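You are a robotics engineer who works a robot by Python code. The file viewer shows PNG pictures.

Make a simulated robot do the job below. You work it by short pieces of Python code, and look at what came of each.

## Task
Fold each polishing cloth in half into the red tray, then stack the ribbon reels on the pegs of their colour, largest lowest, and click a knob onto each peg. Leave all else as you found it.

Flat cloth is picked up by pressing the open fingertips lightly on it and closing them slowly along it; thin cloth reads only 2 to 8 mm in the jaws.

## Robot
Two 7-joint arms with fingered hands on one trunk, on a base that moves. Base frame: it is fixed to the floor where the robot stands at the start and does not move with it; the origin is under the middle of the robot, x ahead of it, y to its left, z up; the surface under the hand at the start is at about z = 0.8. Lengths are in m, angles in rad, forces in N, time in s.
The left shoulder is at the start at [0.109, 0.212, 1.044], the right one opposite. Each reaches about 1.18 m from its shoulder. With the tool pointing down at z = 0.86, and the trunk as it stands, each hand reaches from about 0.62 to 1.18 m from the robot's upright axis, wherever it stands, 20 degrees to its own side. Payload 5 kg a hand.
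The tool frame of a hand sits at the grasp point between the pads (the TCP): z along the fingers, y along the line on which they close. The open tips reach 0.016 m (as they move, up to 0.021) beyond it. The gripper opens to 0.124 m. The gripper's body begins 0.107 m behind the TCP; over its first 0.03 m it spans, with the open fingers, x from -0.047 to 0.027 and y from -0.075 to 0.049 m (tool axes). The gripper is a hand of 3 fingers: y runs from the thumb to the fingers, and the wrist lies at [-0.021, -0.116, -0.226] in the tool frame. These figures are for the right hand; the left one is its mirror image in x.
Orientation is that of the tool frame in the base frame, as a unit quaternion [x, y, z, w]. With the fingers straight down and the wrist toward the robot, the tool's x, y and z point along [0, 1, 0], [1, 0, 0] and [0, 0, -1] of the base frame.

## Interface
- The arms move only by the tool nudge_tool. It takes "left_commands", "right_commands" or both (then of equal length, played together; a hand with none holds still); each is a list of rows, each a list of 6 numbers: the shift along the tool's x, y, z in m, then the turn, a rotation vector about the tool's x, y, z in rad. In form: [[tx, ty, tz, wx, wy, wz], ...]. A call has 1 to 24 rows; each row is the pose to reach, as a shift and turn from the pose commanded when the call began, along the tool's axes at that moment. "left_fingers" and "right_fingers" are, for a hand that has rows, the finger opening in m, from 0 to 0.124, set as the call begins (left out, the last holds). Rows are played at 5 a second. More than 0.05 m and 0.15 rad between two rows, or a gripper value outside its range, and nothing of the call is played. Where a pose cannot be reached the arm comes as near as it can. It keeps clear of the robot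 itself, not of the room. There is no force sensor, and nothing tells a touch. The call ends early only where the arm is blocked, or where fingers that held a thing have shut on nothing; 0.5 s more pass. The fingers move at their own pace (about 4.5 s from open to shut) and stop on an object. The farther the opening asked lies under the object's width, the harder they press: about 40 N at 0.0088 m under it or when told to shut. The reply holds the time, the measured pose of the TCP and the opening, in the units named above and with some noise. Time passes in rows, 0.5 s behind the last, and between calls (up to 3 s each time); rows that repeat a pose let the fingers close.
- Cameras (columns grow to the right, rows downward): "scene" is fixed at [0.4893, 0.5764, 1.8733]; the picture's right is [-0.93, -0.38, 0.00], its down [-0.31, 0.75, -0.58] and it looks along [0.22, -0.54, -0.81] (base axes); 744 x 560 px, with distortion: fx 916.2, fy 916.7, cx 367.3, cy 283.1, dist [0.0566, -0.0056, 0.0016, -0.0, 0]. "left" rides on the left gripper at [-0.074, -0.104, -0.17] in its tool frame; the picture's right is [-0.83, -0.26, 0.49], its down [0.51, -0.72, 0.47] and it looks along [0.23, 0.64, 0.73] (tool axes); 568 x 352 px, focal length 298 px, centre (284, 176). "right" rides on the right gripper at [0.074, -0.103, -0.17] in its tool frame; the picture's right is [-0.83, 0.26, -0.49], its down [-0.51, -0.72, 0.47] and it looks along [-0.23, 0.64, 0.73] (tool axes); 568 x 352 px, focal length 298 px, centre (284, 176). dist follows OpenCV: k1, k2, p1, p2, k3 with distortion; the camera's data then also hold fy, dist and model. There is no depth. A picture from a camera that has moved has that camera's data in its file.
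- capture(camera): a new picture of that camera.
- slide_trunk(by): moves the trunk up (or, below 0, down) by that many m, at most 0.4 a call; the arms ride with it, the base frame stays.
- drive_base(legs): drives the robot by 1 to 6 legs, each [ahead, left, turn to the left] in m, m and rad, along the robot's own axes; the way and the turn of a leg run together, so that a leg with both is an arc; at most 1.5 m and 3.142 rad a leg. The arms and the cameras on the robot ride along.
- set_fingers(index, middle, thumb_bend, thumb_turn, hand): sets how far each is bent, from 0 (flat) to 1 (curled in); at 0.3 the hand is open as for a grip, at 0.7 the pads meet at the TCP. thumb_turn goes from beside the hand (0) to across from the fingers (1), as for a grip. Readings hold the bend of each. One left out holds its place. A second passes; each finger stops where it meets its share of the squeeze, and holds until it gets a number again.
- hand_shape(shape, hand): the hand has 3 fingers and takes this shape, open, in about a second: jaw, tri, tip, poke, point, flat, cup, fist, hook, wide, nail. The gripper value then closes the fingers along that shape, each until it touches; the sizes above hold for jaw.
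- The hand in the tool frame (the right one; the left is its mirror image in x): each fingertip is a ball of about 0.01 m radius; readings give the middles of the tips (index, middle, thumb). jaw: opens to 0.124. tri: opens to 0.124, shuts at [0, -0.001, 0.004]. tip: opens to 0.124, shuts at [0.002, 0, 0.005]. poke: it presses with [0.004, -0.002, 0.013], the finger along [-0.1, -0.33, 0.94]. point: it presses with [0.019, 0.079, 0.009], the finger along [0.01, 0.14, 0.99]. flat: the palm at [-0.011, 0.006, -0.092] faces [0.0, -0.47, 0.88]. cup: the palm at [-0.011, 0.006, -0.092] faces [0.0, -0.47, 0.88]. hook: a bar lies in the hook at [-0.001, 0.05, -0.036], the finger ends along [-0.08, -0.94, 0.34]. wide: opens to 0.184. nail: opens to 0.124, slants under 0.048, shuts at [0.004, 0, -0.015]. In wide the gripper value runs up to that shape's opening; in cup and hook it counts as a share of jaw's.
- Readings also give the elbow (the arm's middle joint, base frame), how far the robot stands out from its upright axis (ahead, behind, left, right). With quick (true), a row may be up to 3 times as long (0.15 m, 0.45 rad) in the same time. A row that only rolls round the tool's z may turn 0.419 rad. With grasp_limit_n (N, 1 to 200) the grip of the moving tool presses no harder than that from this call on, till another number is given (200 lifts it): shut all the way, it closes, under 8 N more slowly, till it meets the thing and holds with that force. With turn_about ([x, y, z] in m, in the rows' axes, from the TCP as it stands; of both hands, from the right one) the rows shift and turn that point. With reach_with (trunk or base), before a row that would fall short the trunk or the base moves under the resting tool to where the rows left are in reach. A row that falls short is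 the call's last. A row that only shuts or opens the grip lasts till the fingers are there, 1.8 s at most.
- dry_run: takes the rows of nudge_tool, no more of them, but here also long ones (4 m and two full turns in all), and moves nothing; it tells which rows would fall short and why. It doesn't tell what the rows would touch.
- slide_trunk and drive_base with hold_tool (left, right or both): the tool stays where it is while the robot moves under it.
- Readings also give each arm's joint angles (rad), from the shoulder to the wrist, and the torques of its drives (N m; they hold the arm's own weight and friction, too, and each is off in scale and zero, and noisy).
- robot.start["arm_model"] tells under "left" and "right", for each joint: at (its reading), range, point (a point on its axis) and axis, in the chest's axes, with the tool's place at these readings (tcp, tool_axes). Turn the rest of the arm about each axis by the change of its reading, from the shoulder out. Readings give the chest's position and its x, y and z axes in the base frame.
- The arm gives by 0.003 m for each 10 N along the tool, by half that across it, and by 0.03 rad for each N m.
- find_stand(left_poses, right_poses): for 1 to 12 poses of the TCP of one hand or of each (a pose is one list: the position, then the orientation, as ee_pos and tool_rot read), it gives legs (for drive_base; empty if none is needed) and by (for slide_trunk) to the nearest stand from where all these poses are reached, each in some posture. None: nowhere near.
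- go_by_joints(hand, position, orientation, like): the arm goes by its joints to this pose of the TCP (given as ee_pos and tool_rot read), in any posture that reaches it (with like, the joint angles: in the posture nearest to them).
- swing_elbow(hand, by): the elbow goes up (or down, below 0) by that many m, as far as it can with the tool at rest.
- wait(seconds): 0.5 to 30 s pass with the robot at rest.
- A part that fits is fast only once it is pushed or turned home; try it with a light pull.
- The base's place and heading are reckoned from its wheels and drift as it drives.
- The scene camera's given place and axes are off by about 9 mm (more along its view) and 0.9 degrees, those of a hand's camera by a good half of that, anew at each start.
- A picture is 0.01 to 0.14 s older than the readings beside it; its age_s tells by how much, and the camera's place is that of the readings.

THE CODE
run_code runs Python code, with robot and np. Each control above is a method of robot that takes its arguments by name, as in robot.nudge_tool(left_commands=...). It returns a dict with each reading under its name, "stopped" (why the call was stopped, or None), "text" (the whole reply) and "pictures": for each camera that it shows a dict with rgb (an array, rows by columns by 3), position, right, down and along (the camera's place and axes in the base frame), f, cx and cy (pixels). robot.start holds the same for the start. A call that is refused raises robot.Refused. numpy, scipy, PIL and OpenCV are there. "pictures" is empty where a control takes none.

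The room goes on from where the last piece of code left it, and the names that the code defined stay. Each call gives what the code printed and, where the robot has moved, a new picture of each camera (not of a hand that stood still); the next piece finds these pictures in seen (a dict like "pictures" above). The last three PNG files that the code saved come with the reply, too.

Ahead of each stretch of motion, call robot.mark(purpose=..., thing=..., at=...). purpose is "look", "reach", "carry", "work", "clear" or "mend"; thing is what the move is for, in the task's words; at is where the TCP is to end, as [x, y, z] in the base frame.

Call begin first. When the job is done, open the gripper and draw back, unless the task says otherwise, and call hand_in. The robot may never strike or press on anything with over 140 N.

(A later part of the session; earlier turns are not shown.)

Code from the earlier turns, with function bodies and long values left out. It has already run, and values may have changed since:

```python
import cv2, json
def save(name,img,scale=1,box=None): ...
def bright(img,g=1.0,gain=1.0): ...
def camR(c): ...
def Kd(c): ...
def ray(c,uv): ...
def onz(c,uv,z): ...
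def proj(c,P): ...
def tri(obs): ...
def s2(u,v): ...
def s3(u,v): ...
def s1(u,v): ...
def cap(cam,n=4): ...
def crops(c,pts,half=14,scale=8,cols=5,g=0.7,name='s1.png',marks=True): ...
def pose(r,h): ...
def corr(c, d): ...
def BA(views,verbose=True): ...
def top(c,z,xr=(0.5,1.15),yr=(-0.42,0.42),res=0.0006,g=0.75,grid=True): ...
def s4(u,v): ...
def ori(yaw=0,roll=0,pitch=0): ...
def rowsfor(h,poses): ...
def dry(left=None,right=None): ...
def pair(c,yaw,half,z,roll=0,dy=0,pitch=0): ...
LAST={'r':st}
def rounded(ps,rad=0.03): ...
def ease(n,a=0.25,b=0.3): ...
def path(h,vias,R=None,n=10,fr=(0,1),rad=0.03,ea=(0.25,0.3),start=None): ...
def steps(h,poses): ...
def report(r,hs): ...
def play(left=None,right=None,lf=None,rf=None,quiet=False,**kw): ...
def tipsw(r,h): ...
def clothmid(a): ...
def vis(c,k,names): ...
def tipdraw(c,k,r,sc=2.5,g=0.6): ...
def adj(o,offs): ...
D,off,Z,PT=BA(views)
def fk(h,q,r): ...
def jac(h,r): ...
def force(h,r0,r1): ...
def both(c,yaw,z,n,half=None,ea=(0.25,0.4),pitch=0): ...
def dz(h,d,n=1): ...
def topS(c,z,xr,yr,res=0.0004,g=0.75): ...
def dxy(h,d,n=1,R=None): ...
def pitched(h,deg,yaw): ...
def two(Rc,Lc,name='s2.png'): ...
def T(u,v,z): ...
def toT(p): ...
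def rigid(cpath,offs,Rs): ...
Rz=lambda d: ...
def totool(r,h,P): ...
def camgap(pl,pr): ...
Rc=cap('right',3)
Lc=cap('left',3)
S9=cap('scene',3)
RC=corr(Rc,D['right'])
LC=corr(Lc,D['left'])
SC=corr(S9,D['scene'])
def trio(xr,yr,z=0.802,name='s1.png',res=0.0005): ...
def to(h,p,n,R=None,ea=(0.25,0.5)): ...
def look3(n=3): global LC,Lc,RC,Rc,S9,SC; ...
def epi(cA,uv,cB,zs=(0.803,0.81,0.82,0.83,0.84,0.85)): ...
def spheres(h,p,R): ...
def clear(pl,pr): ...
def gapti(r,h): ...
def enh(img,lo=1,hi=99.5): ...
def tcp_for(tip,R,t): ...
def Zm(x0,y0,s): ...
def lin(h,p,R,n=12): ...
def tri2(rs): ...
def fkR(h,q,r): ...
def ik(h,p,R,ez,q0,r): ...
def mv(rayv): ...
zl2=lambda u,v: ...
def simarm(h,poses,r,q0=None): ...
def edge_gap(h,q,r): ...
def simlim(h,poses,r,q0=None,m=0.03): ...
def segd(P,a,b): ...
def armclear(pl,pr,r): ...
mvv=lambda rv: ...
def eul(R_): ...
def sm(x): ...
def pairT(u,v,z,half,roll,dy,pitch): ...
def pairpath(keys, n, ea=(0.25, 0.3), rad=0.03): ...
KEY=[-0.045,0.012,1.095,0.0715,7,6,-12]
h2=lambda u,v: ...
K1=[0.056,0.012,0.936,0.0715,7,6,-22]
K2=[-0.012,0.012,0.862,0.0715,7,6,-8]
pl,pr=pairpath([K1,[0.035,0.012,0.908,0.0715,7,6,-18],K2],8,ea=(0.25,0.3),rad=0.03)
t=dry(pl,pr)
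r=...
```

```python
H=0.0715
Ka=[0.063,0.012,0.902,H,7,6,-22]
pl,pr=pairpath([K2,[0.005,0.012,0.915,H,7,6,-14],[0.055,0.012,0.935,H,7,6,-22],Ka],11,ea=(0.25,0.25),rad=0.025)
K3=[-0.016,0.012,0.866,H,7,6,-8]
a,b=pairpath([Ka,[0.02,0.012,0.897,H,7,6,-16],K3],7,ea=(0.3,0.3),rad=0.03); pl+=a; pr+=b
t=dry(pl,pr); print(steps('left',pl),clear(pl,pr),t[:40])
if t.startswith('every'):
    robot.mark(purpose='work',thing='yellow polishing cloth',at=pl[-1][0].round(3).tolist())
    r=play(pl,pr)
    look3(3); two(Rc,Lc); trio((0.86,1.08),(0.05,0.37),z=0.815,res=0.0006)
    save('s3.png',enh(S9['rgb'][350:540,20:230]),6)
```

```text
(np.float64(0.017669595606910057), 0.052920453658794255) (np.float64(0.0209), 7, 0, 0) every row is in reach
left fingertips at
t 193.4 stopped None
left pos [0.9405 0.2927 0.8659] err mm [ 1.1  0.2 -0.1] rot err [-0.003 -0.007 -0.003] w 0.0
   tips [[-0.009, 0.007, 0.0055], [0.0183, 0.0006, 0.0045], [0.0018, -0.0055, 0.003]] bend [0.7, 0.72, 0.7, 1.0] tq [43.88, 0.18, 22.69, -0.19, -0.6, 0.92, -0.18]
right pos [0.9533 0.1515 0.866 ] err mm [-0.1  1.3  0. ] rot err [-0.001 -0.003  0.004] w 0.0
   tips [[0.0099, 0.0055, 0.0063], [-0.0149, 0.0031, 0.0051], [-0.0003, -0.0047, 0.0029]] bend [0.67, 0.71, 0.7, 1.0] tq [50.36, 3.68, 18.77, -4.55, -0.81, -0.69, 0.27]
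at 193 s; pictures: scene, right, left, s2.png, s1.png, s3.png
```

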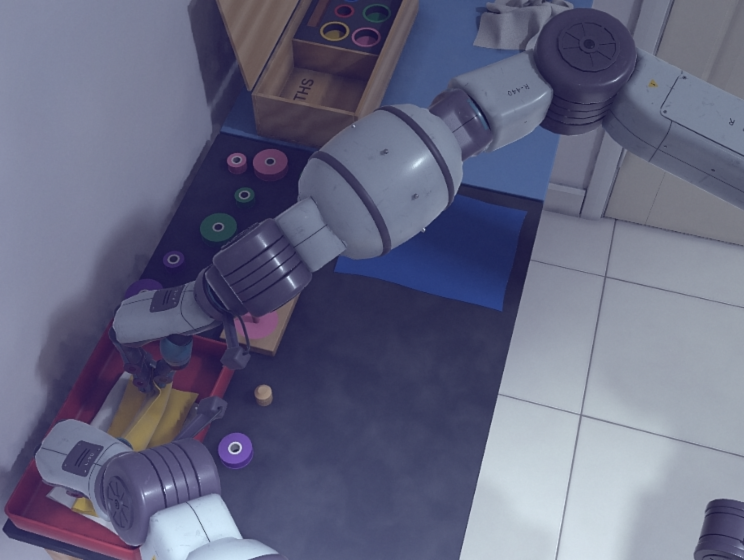

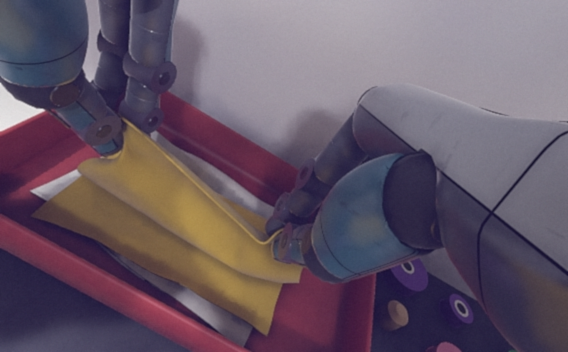

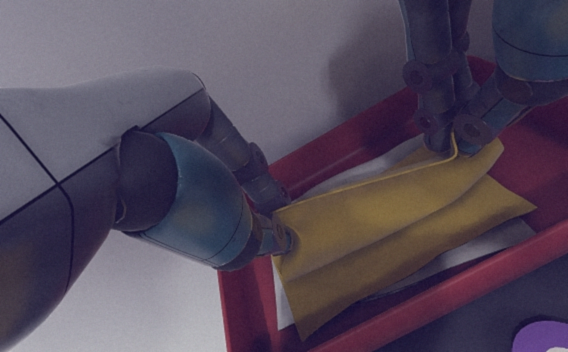

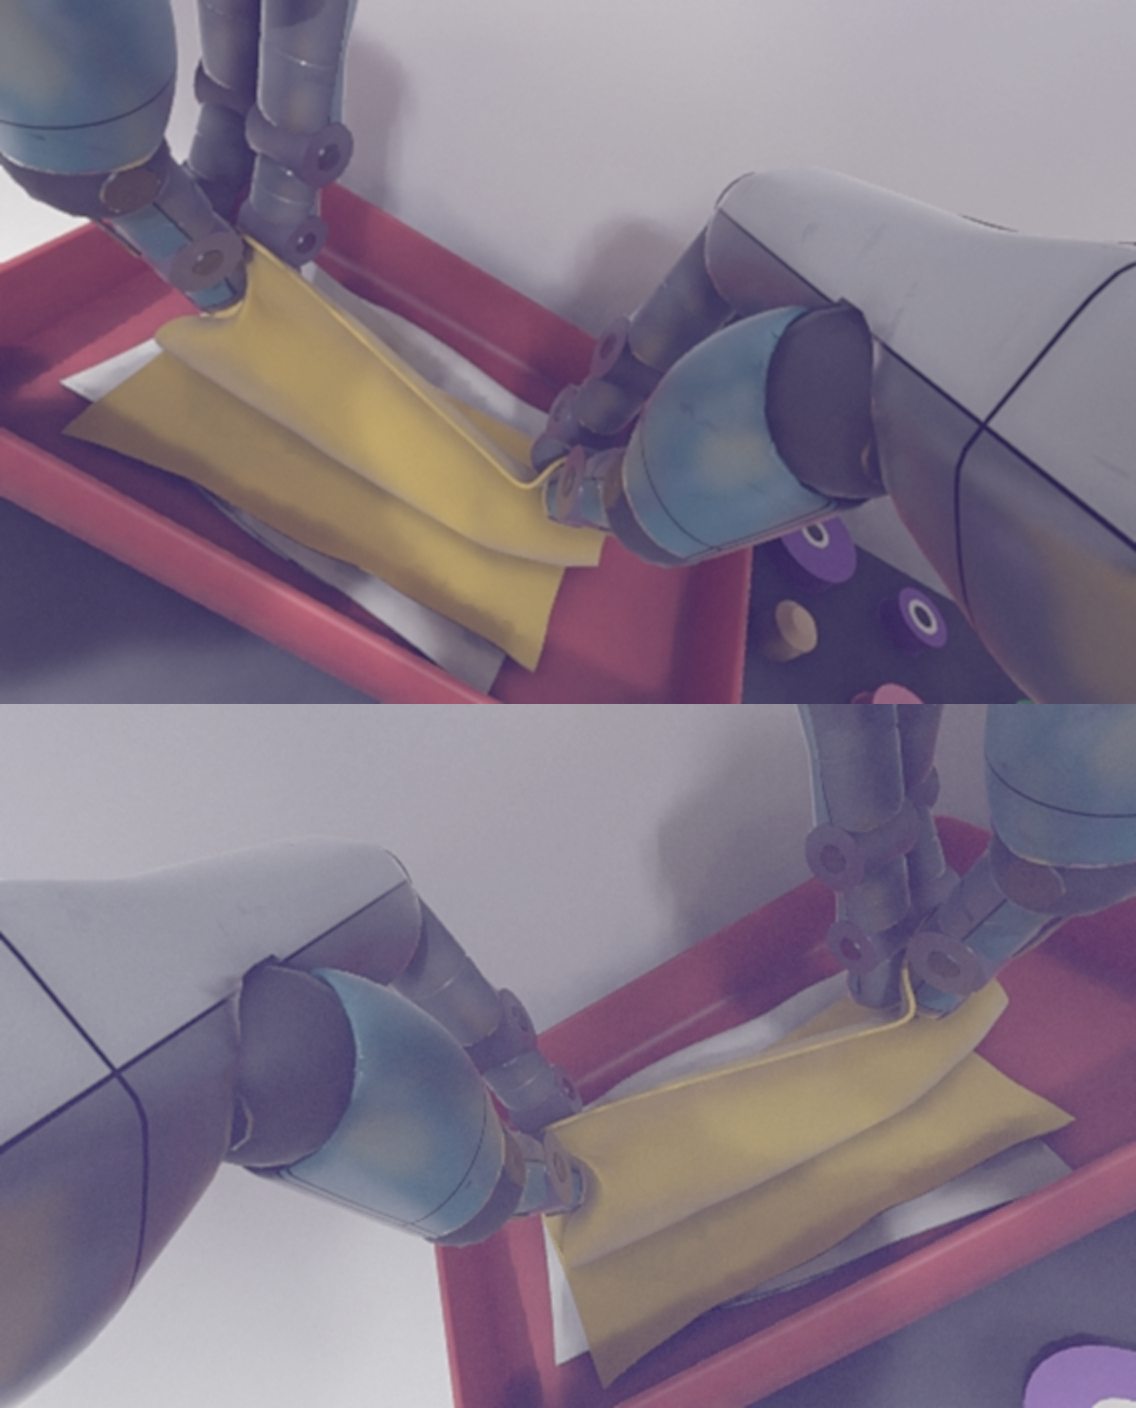

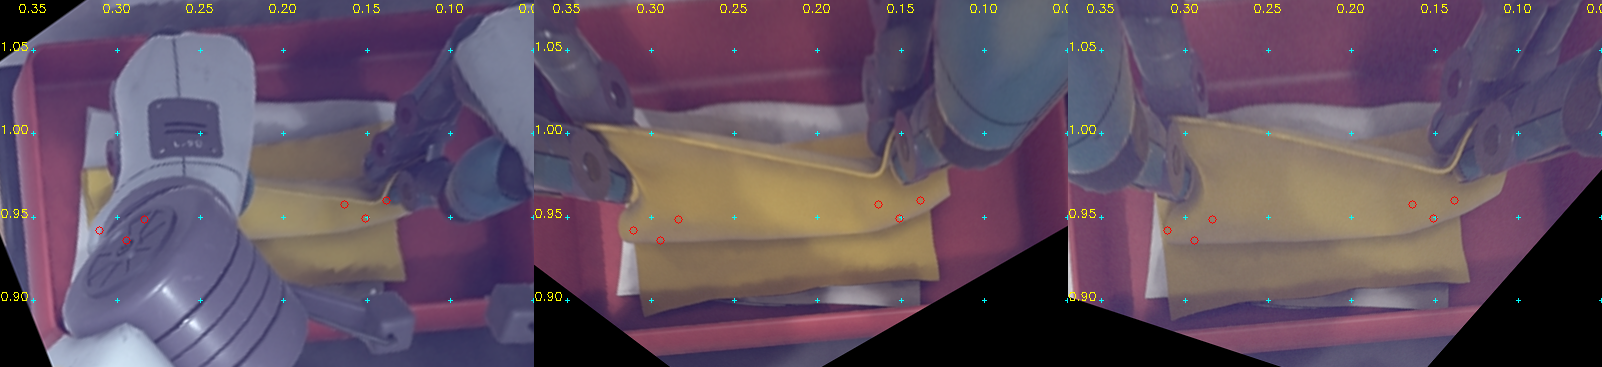

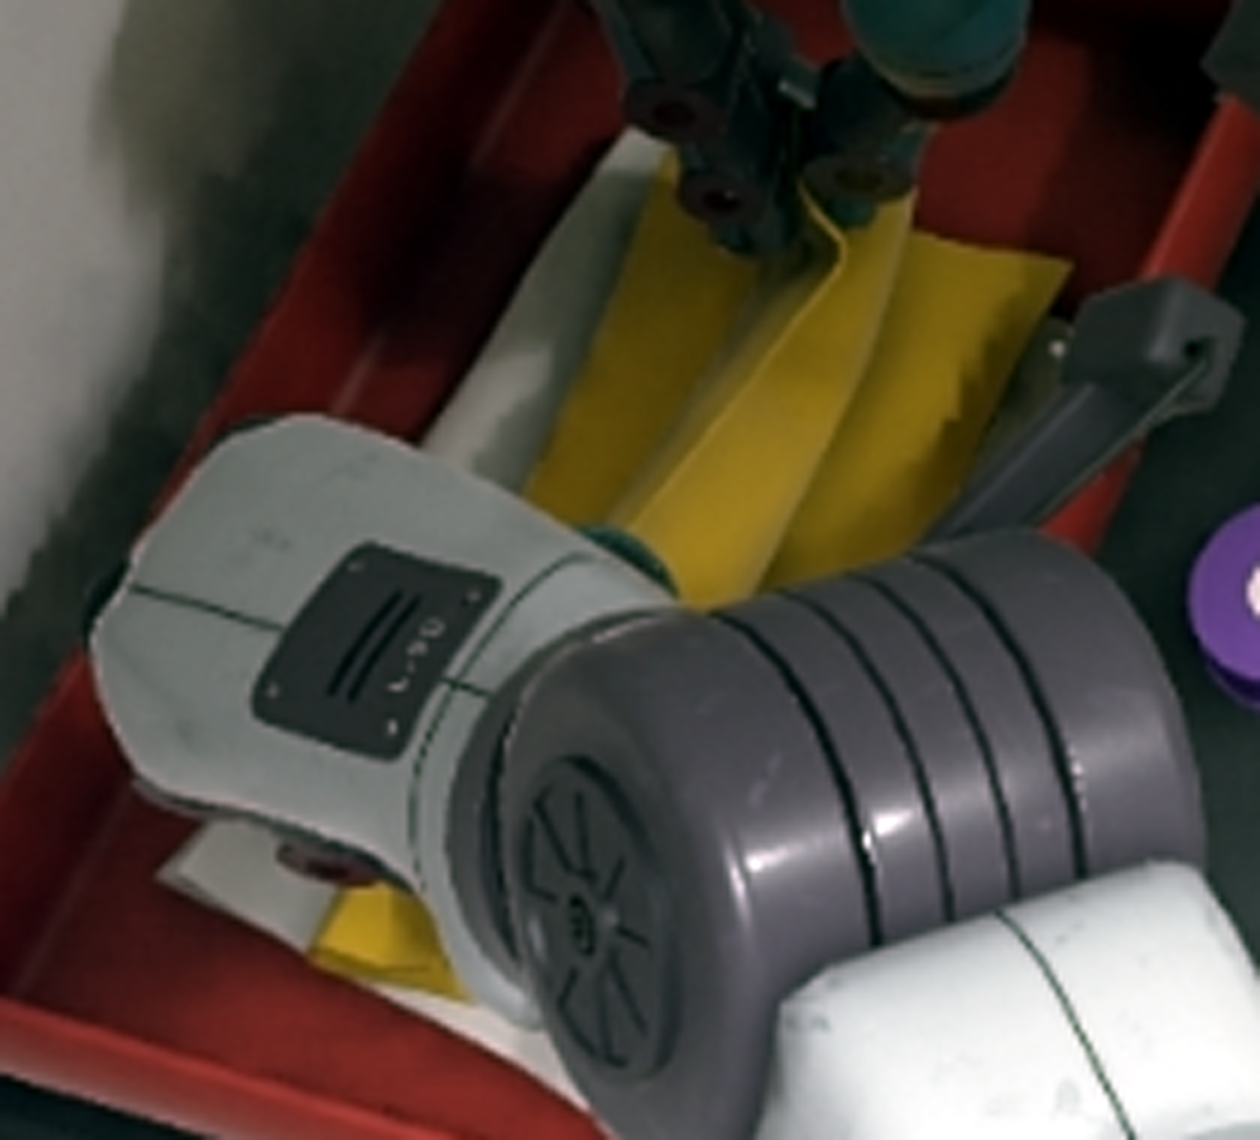

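```python
K4=[-0.032,0.012,0.8365,H,7,6,-4]
pl,pr=pairpath([K3,[-0.010,0.012,0.843,H,7,6,-8],K4],7,ea=(0.3,0.4),rad=0.012)
t=dry(pl,pr); print(steps('left',pl),clear(pl,pr),t[:40])
if t.startswith('every'):
    robot.mark(purpose='work',thing='yellow polishing cloth',at=pl[-1][0].round(3).tolist())
    r=play(pl,pr)
    look3(3); two(Rc,Lc); trio((0.86,1.08),(0.05,0.37),z=0.82,res=0.0006)
    save('s3.png',enh(S9['rgb'][350:540,20:230]),6)
```

```text
(np.float64(0.008945001739135133), 0.027054546818902618) (np.float64(0.0224), 6, 0, 0) every row is in reach
left fingertips at
t 195.1 stopped None
left pos [0.9242 0.2917 0.836 ] err mm [ 0.7  0.7 -0.5] rot err [-0.004 -0.009  0.   ] w 0.0
   tips [[-0.009, 0.007, 0.0055], [0.0183, 0.0006, 0.0045], [0.0015, -0.0039, 0.0028]] bend [0.7, 0.72, 0.7, 1.0] tq [43.36, 0.72, 21.9, 0.12, -0.56, 0.82, -0.11]
right pos [0.9379 0.1502 0.8366] err mm [0.4 1.5 0.1] rot err [-0.003  0.001  0.005] w 0.0
   tips [[0.0099, 0.0055, 0.0063], [-0.0149, 0.0031, 0.0051], [-0.0003, -0.0047, 0.0029]] bend [0.67, 0.71, 0.7, 1.0] tq [49.85, 3.85, 18.53, -4.39, -0.72, -0.65, 0.26]
at 195 s; pictures: scene, right, left, s2.png, s1.png, s3.png
```

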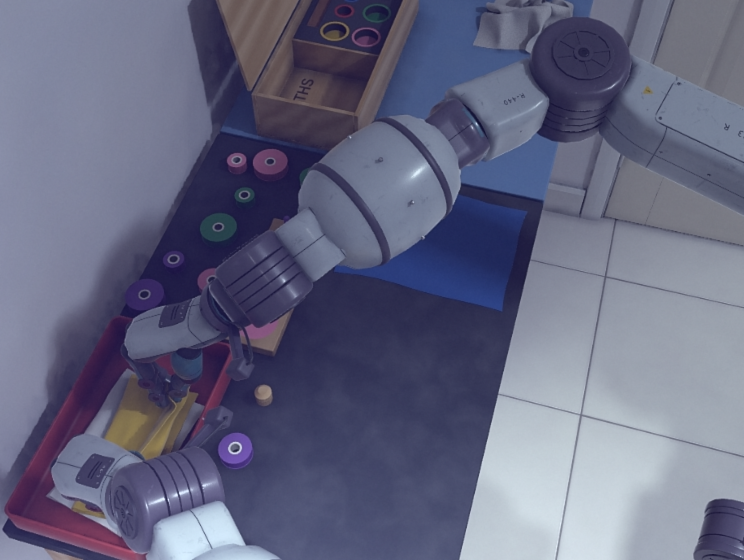

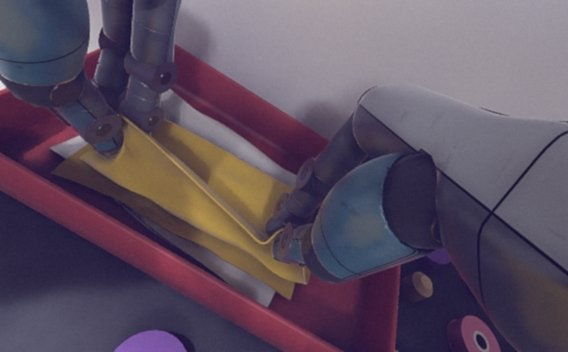

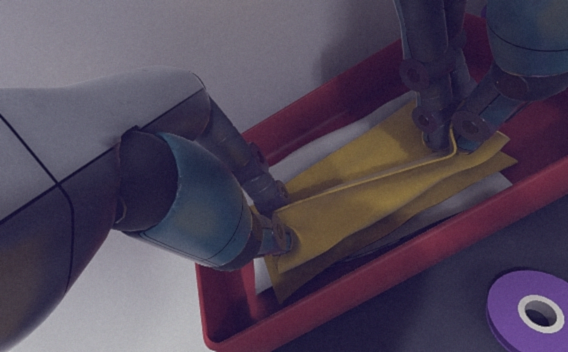

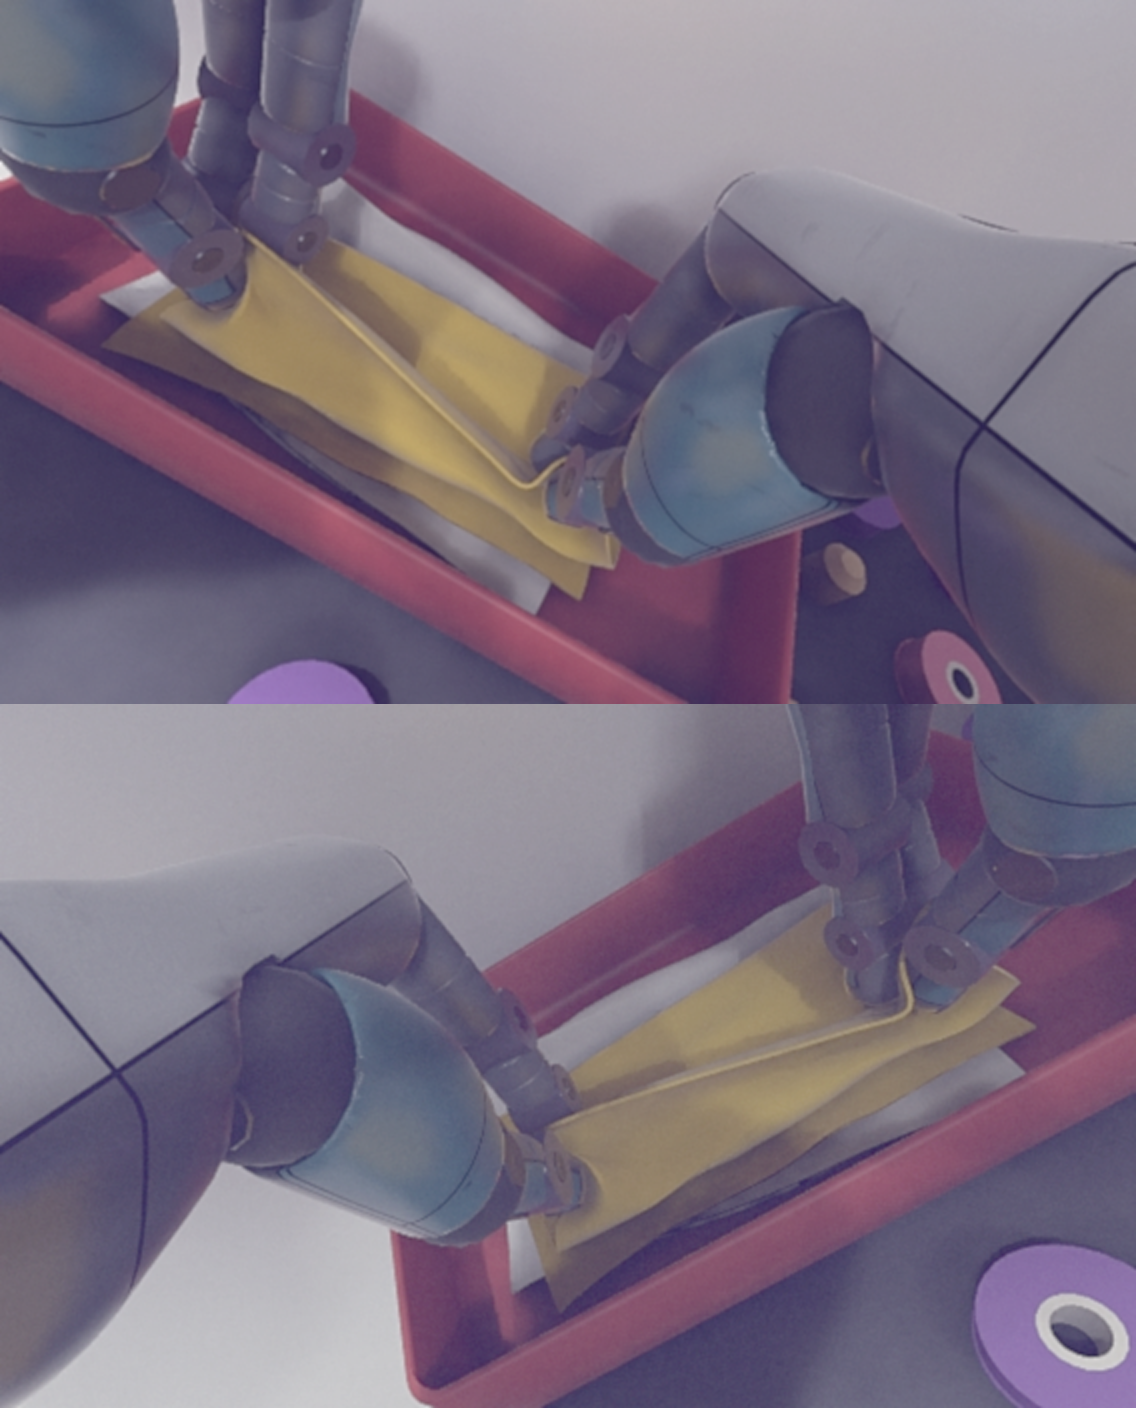

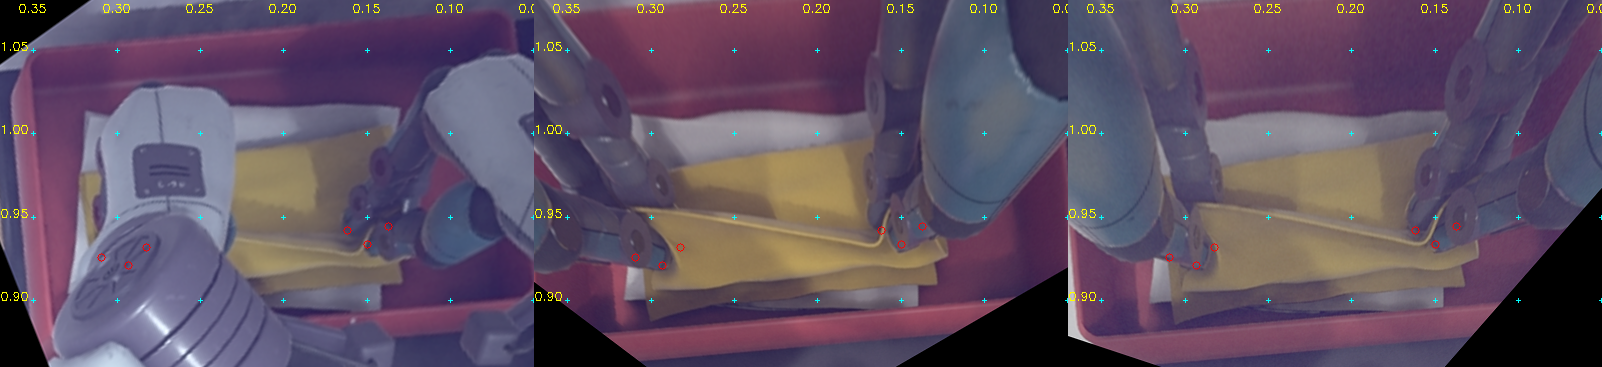

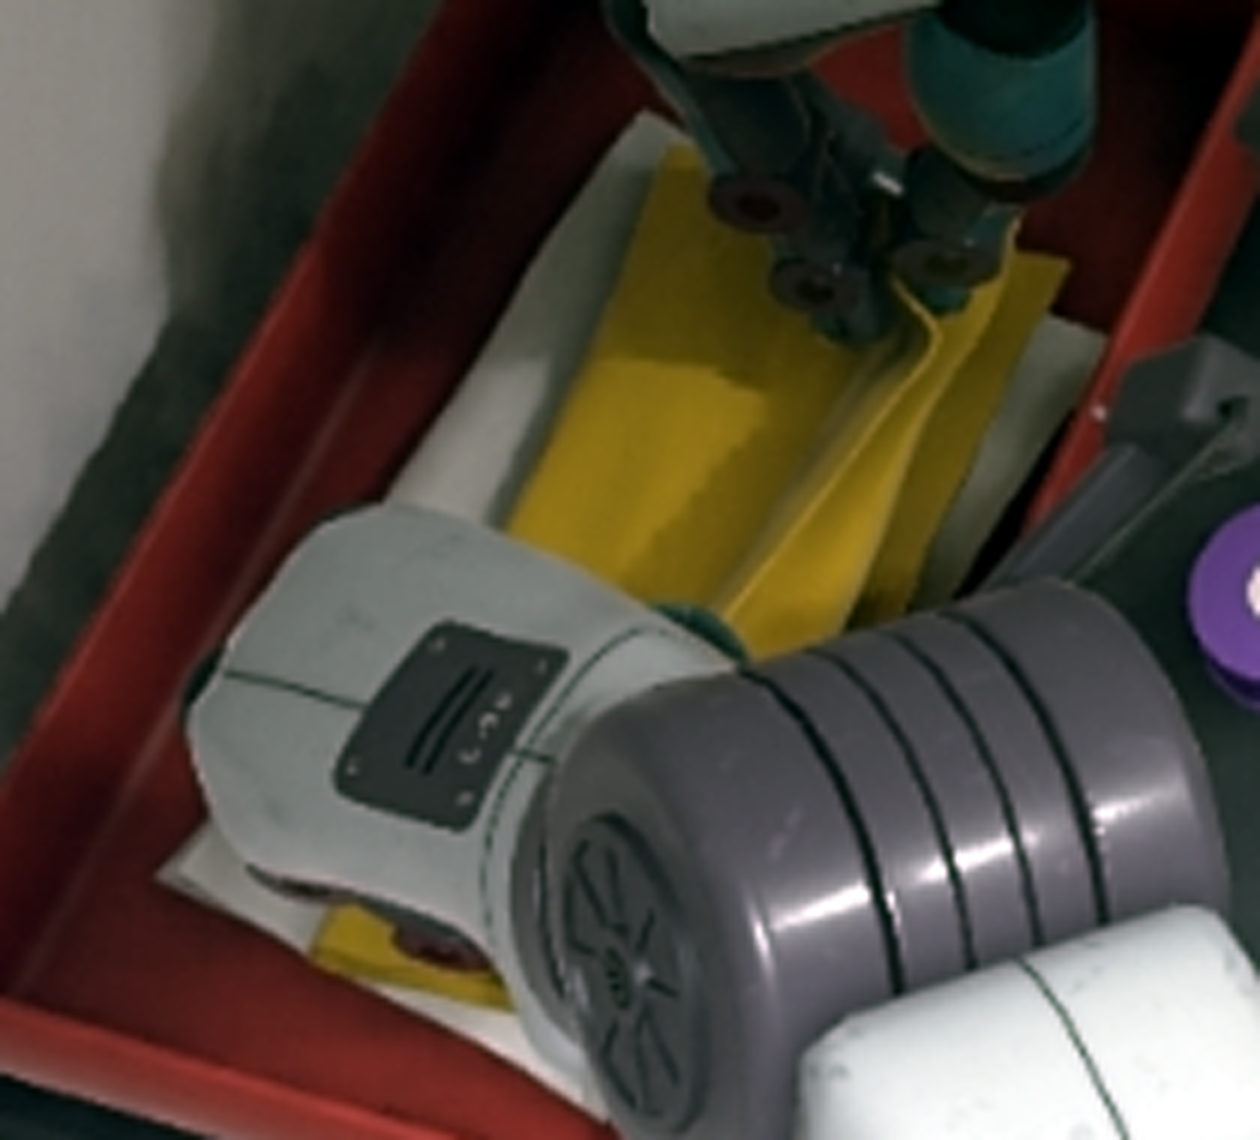

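```python
L8=cap('left',8); R8=cap('right',6); LC8=corr(L8,D['left']);RC8=corr(R8,D['right'])
save('s1.png',bright(cv2.resize(enh(L8['rgb'][80:320,230:540]),None,fx=5,fy=5,interpolation=cv2.INTER_CUBIC),0.8))
save('s2.png',bright(cv2.resize(enh(R8['rgb'][80:320,30:340]),None,fx=5,fy=5,interpolation=cv2.INTER_CUBIC),0.8))
for nm,a,b in [('br',(582,600),(1036,322)),('bl',(103,346),(563,608)),('bulgeR',(612,567),(1018,279)),('bulgeL',(160,310),(560,544)),('hemR',(527,487),(908,312))]:
    p,e=tri([(RC,h2(*a)),(LC,h2(*b))]); print(nm,toT(p).round(4),round(p[2],4),np.round(e,4))
for uv in [(668,148),(310,955)]:
    print([toT(onz(SC,(20+uv[0]/6,350+uv[1]/6),z)).round(4) for z in [0.82,0.83]])
p,e=tri([(SC,(20+668/6,350+148/6)),(LC,h2(830,198))]); print(toT(p),p[2],e)
```

```text
br [-0.0549 -0.0822] 0.8059 [0.0003 0.0003]
bl [-0.0588  0.1071] 0.8006 [0.0008 0.0008]
bulgeR [-0.0417 -0.0867] 0.8134 [0.0004 0.0004]
bulgeL [-0.0457  0.0955] 0.8176 [0.0008 0.0008]
hemR [-0.0447 -0.0421] 0.8352 [0.001 0.001]
[array([ 0.0335, -0.0776]), array([ 0.029, -0.073])]
[array([0.0224, 0.1091]), array([0.0181, 0.112 ])]
[ 0.0356 -0.0744] 0.8160574975986545 [np.float64(0.004699669854239347), np.float64(0.004699669854239415)]
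at 195 s; pictures: s1.png, s2.png
```

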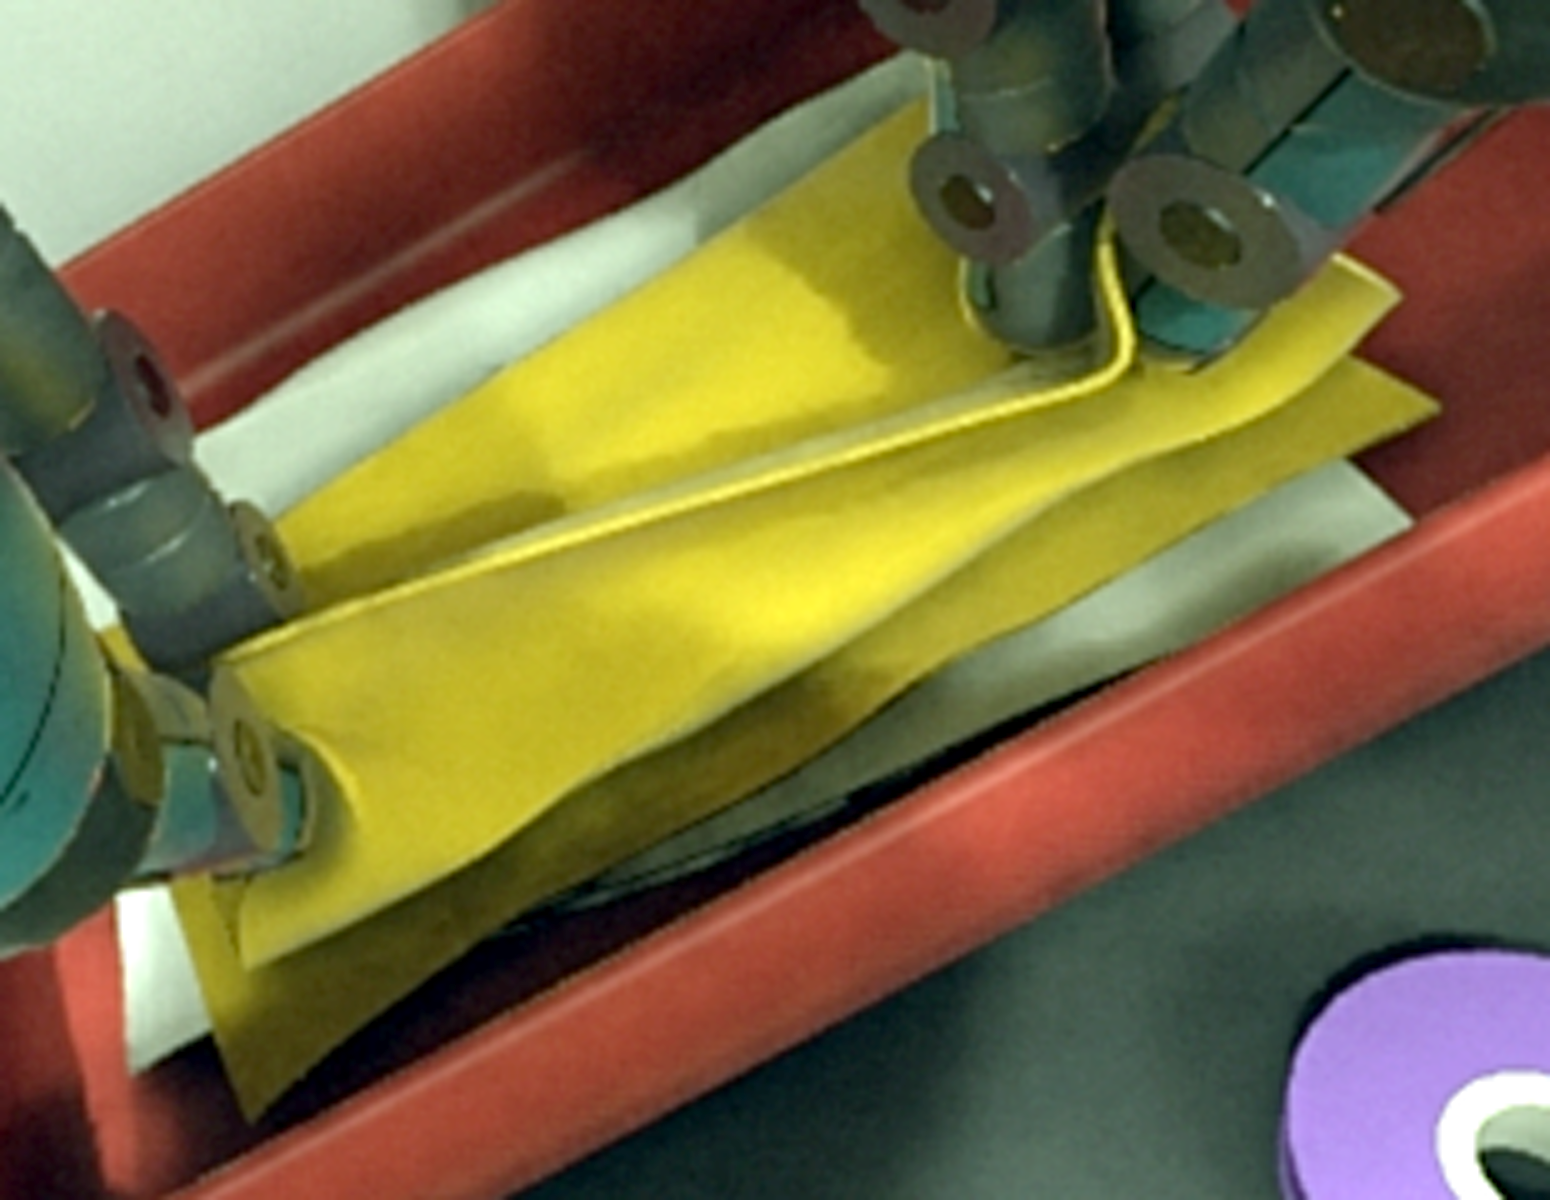

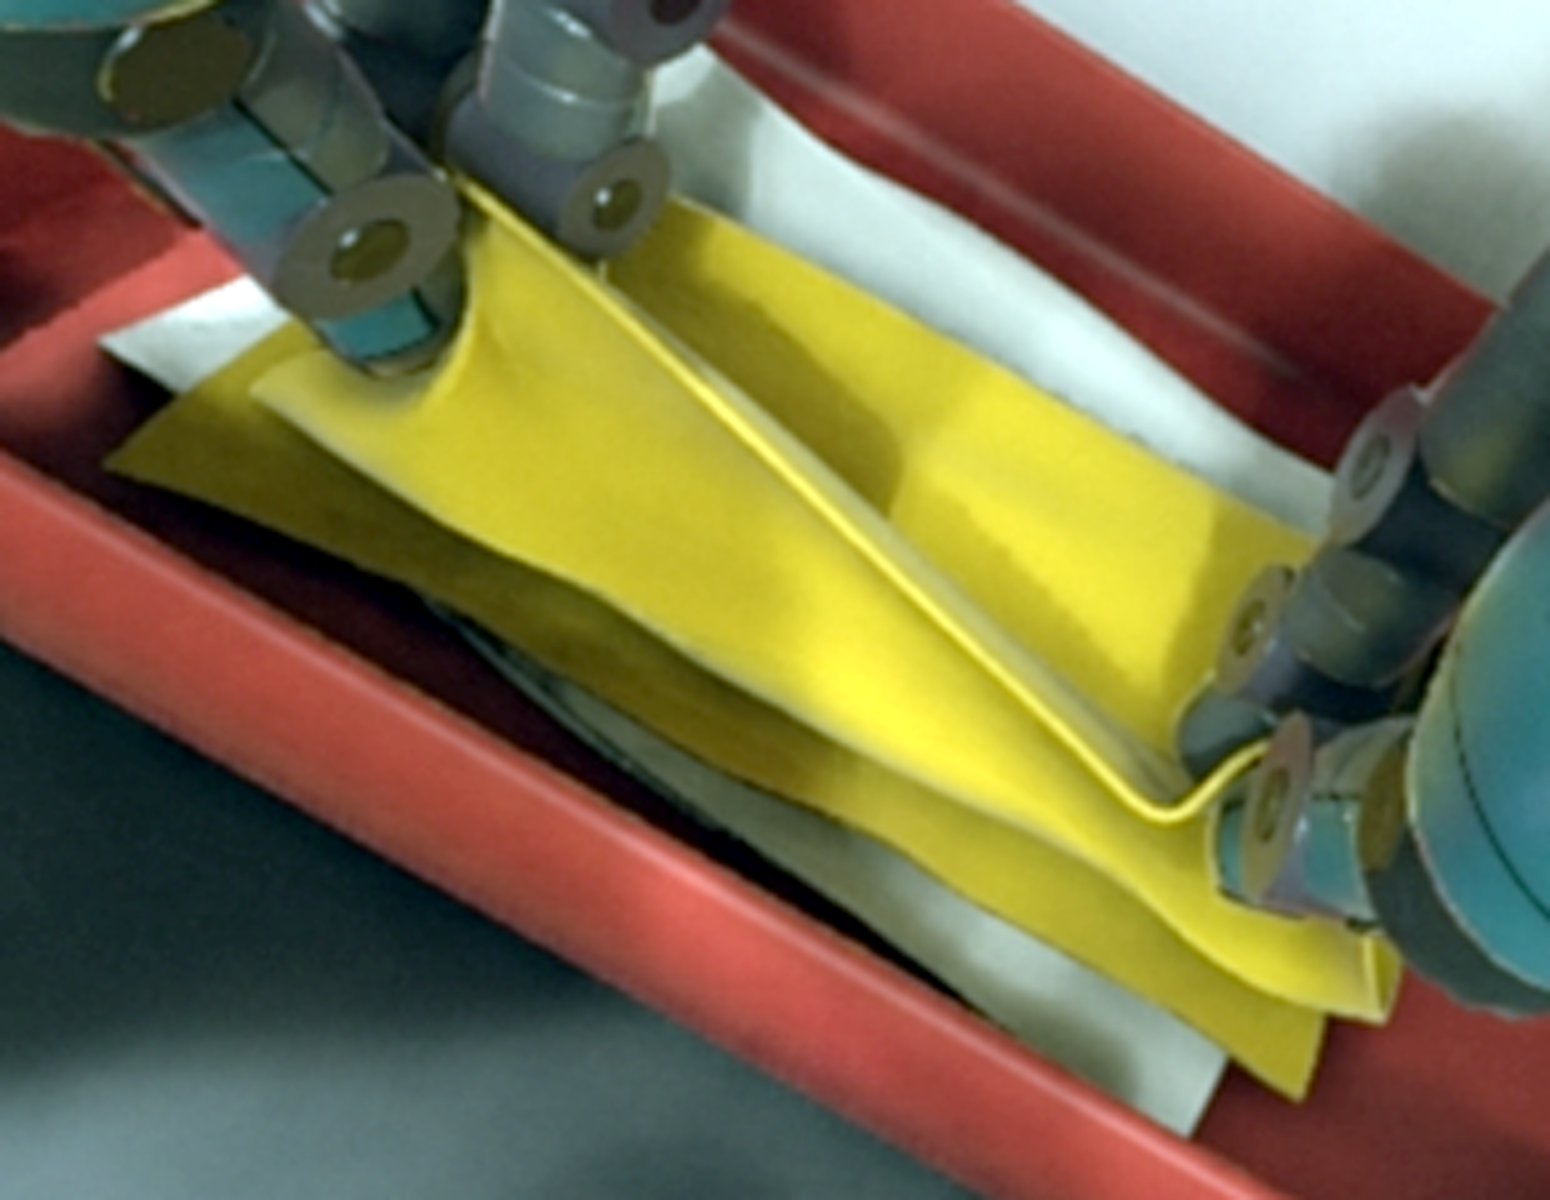

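```python
Ka=[0.063,0.012,0.899,H,7,6,-22]
pl,pr=pairpath([K4,[-0.022,0.012,0.89,H,7,6,-10],[0.012,0.012,0.922,H,7,6,-18],[0.06,0.012,0.93,H,7,6,-22],Ka],12,ea=(0.2,0.2),rad=0.022)
K5=[-0.012,0.012,0.8395,H,7,6,-16]
a,b=pairpath([Ka,[0.046,0.012,0.873,H,7,6,-24],[0.018,0.012,0.85,H,7,6,-24],K5],9,ea=(0.15,0.3),rad=0.02); pl+=a; pr+=b
t=dry(pl,pr); print(steps('left',pl),clear(pl,pr),t[:40])
print([(toT(p).round(3).tolist(),round(p[2],3)) for p,_ in pl[10:]])
if t.startswith('every'):
    robot.mark(purpose='work',thing='yellow polishing cloth',at=pl[-1][0].round(3).tolist())
    r=play(pl,pr)
    look3(3); two(Rc,Lc); trio((0.86,1.08),(0.05,0.37),z=0.82,res=0.0006)
    save('s3.png',enh(S9['rgb'][350:540,20:230]),6)
```

```text
(np.float64(0.017216509346371586), 0.05578494722066447) (np.float64(0.0204), 16, 0, 0) every row is in reach
left fingertips at
[([0.063, 0.084], np.float64(0.904)), ([0.063, 0.084], np.float64(0.899)), ([0.06, 0.084], np.float64(0.894)), ([0.052, 0.084], np.float64(0.883)), ([0.043, 0.083], np.float64(0.872)), ([0.034, 0.083], np.float64(0.863)), ([0.022, 0.084], np.float64(0.855)), ([0.01, 0.083], np.float64(0.848)), ([-0.001, 0.084], np.float64(0.843)), ([-0.009, 0.084], np.float64(0.841)), ([-0.012, 0.083], np.float64(0.84))]
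t 199.7 stopped None
left pos [0.9445 0.2928 0.8388] err mm [ 1.1 -0.1 -0.7] rot err [-0.002 -0.001  0.003] w 0.0
   tips [[-0.009, 0.007, 0.0055], [0.0183, 0.0006, 0.0045], [0.0023, -0.0055, 0.0034]] bend [0.7, 0.72, 0.7, 1.0] tq [41.96, 2.05, 22.09, 0.98, -0.82, 0.82, -0.14]
right pos [0.9578 0.1513 0.8392] err mm [ 0.4  0.7 -0.3] rot err [-0.003  0.002  0.004] w 0.0
   tips [[0.0099, 0.0055, 0.0063], [-0.0154, 0.0026, 0.0058], [-0.0009, -0.0049, 0.0035]] bend [0.68, 0.71, 0.7, 1.0] tq [49.62, 3.34, 18.62, -3.96, -1.0, -0.35, 0.3]
at 200 s; pictures: scene, right, left, s2.png, s1.png, s3.png
```

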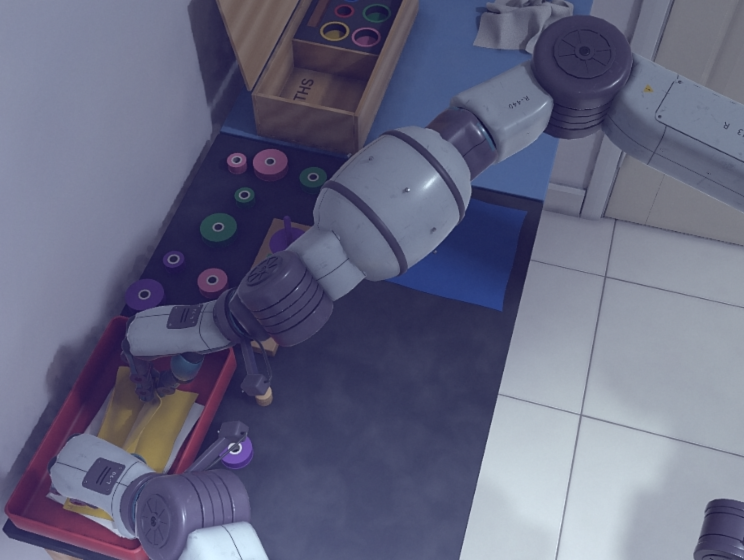

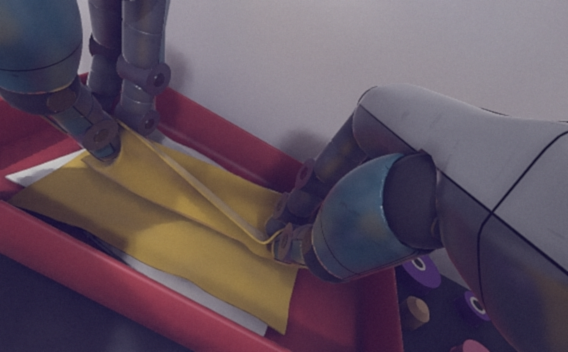

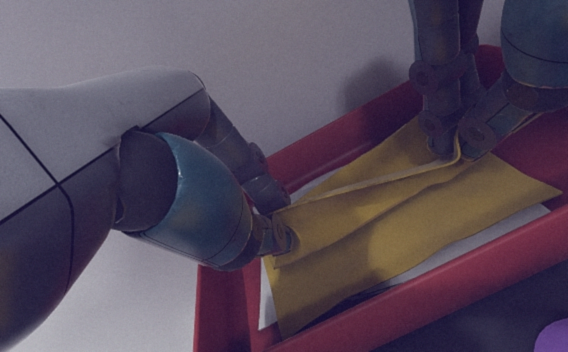

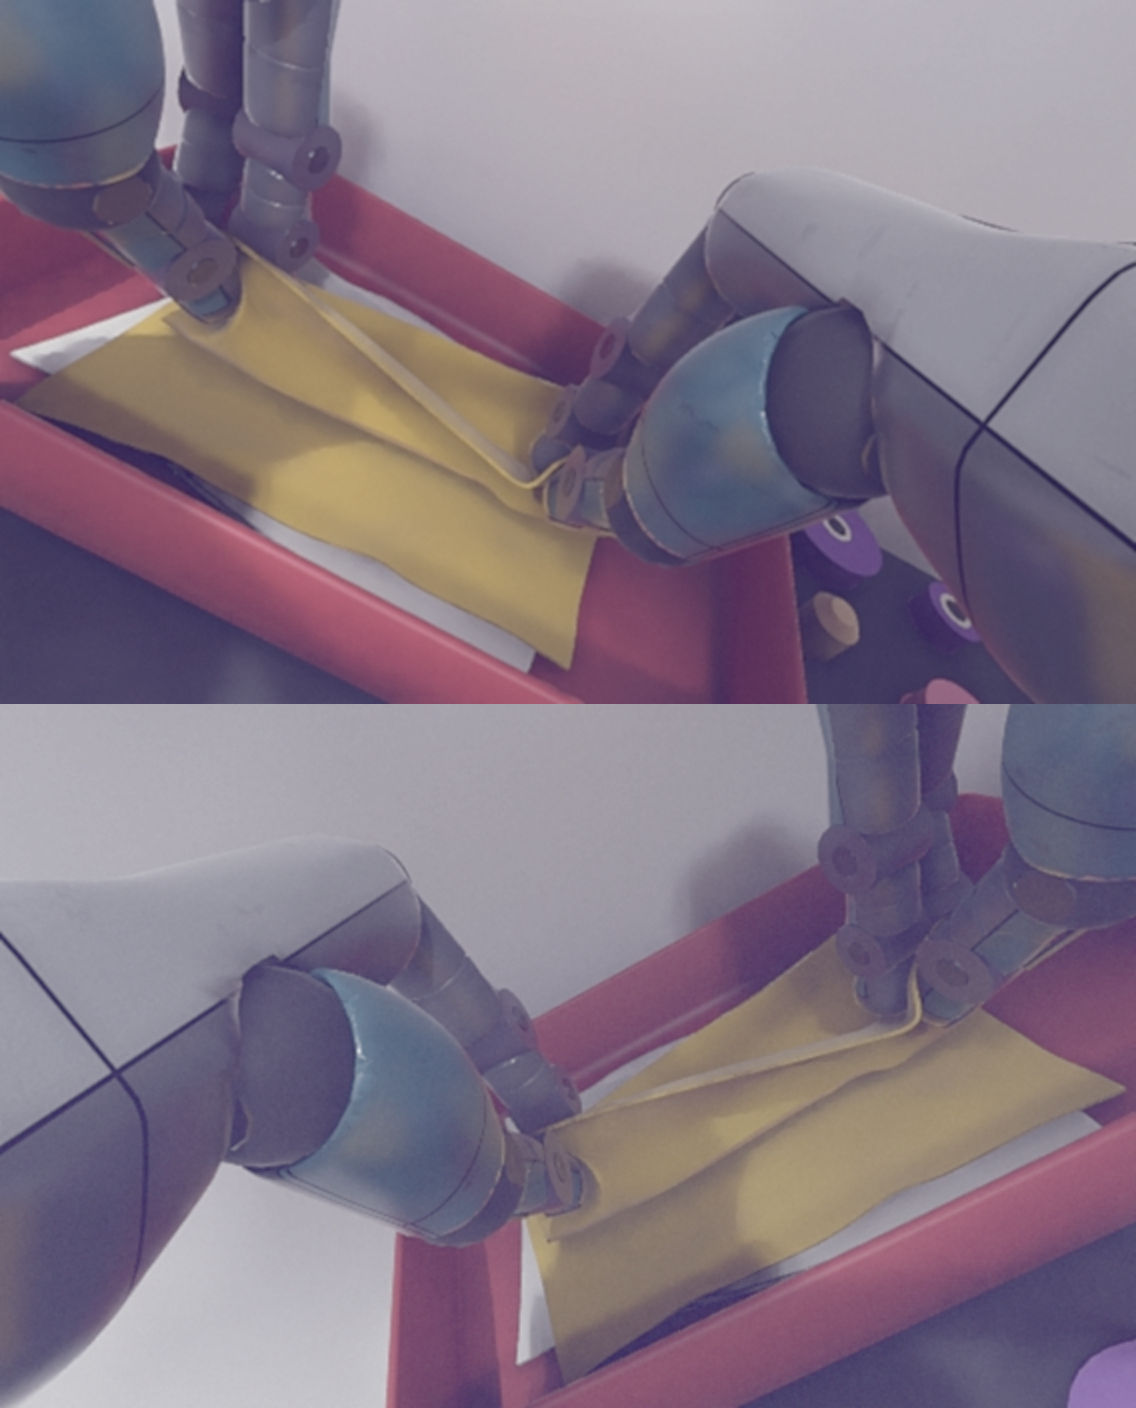

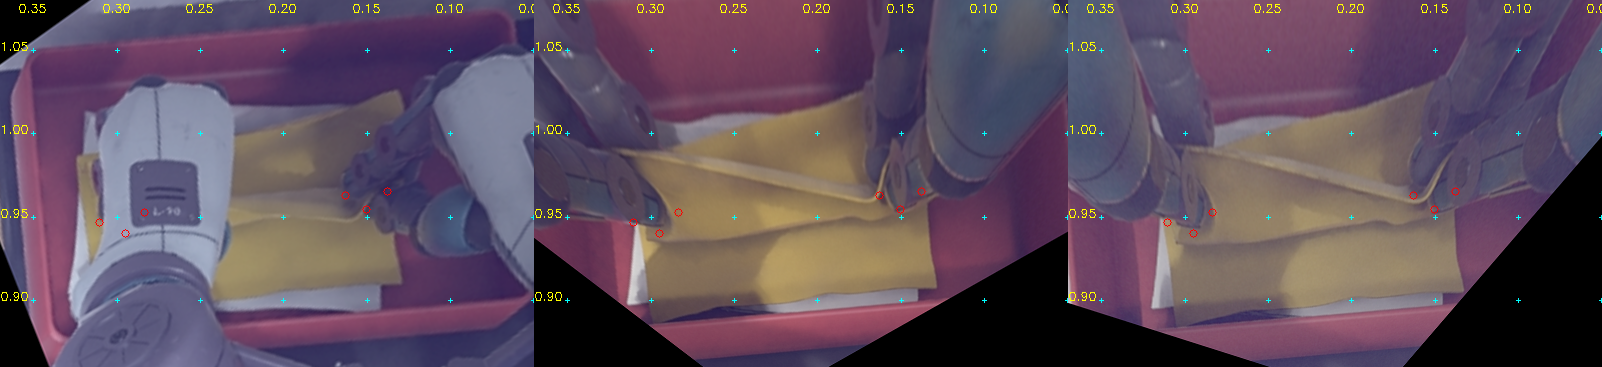

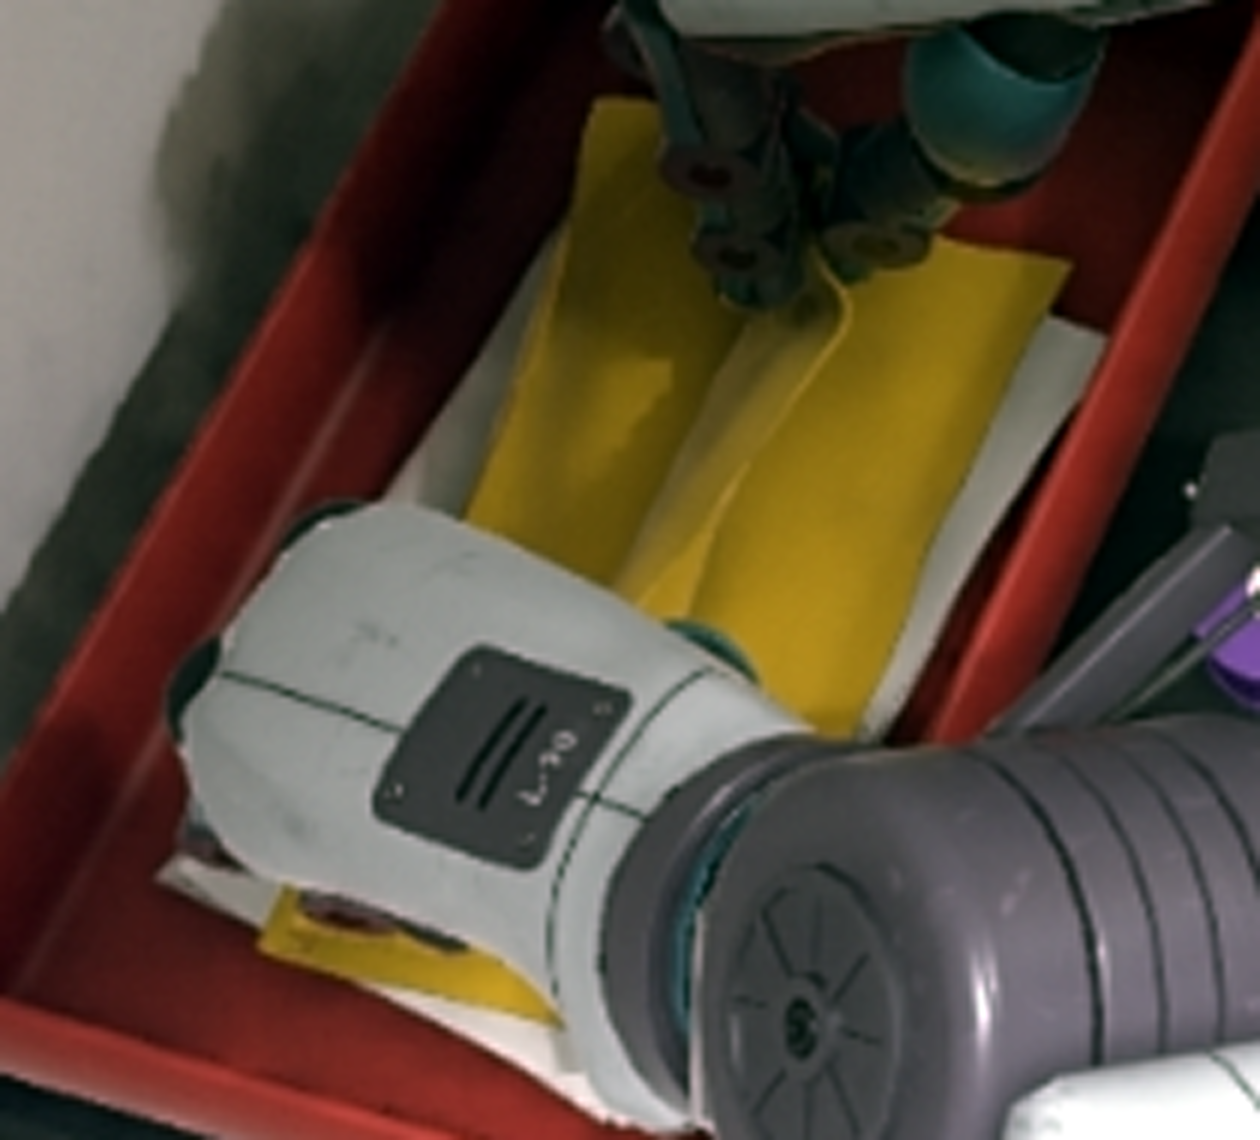

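```python
look3(4)
two(Rc,Lc)
r=LAST['r']
print(gapti(r,'left'),gapti(r,'right'))
```

```text
(np.float64(0.017), np.float64(0.0172)) (np.float64(0.0153), np.float64(0.0165))
at 200 s; pictures: s2.png
```

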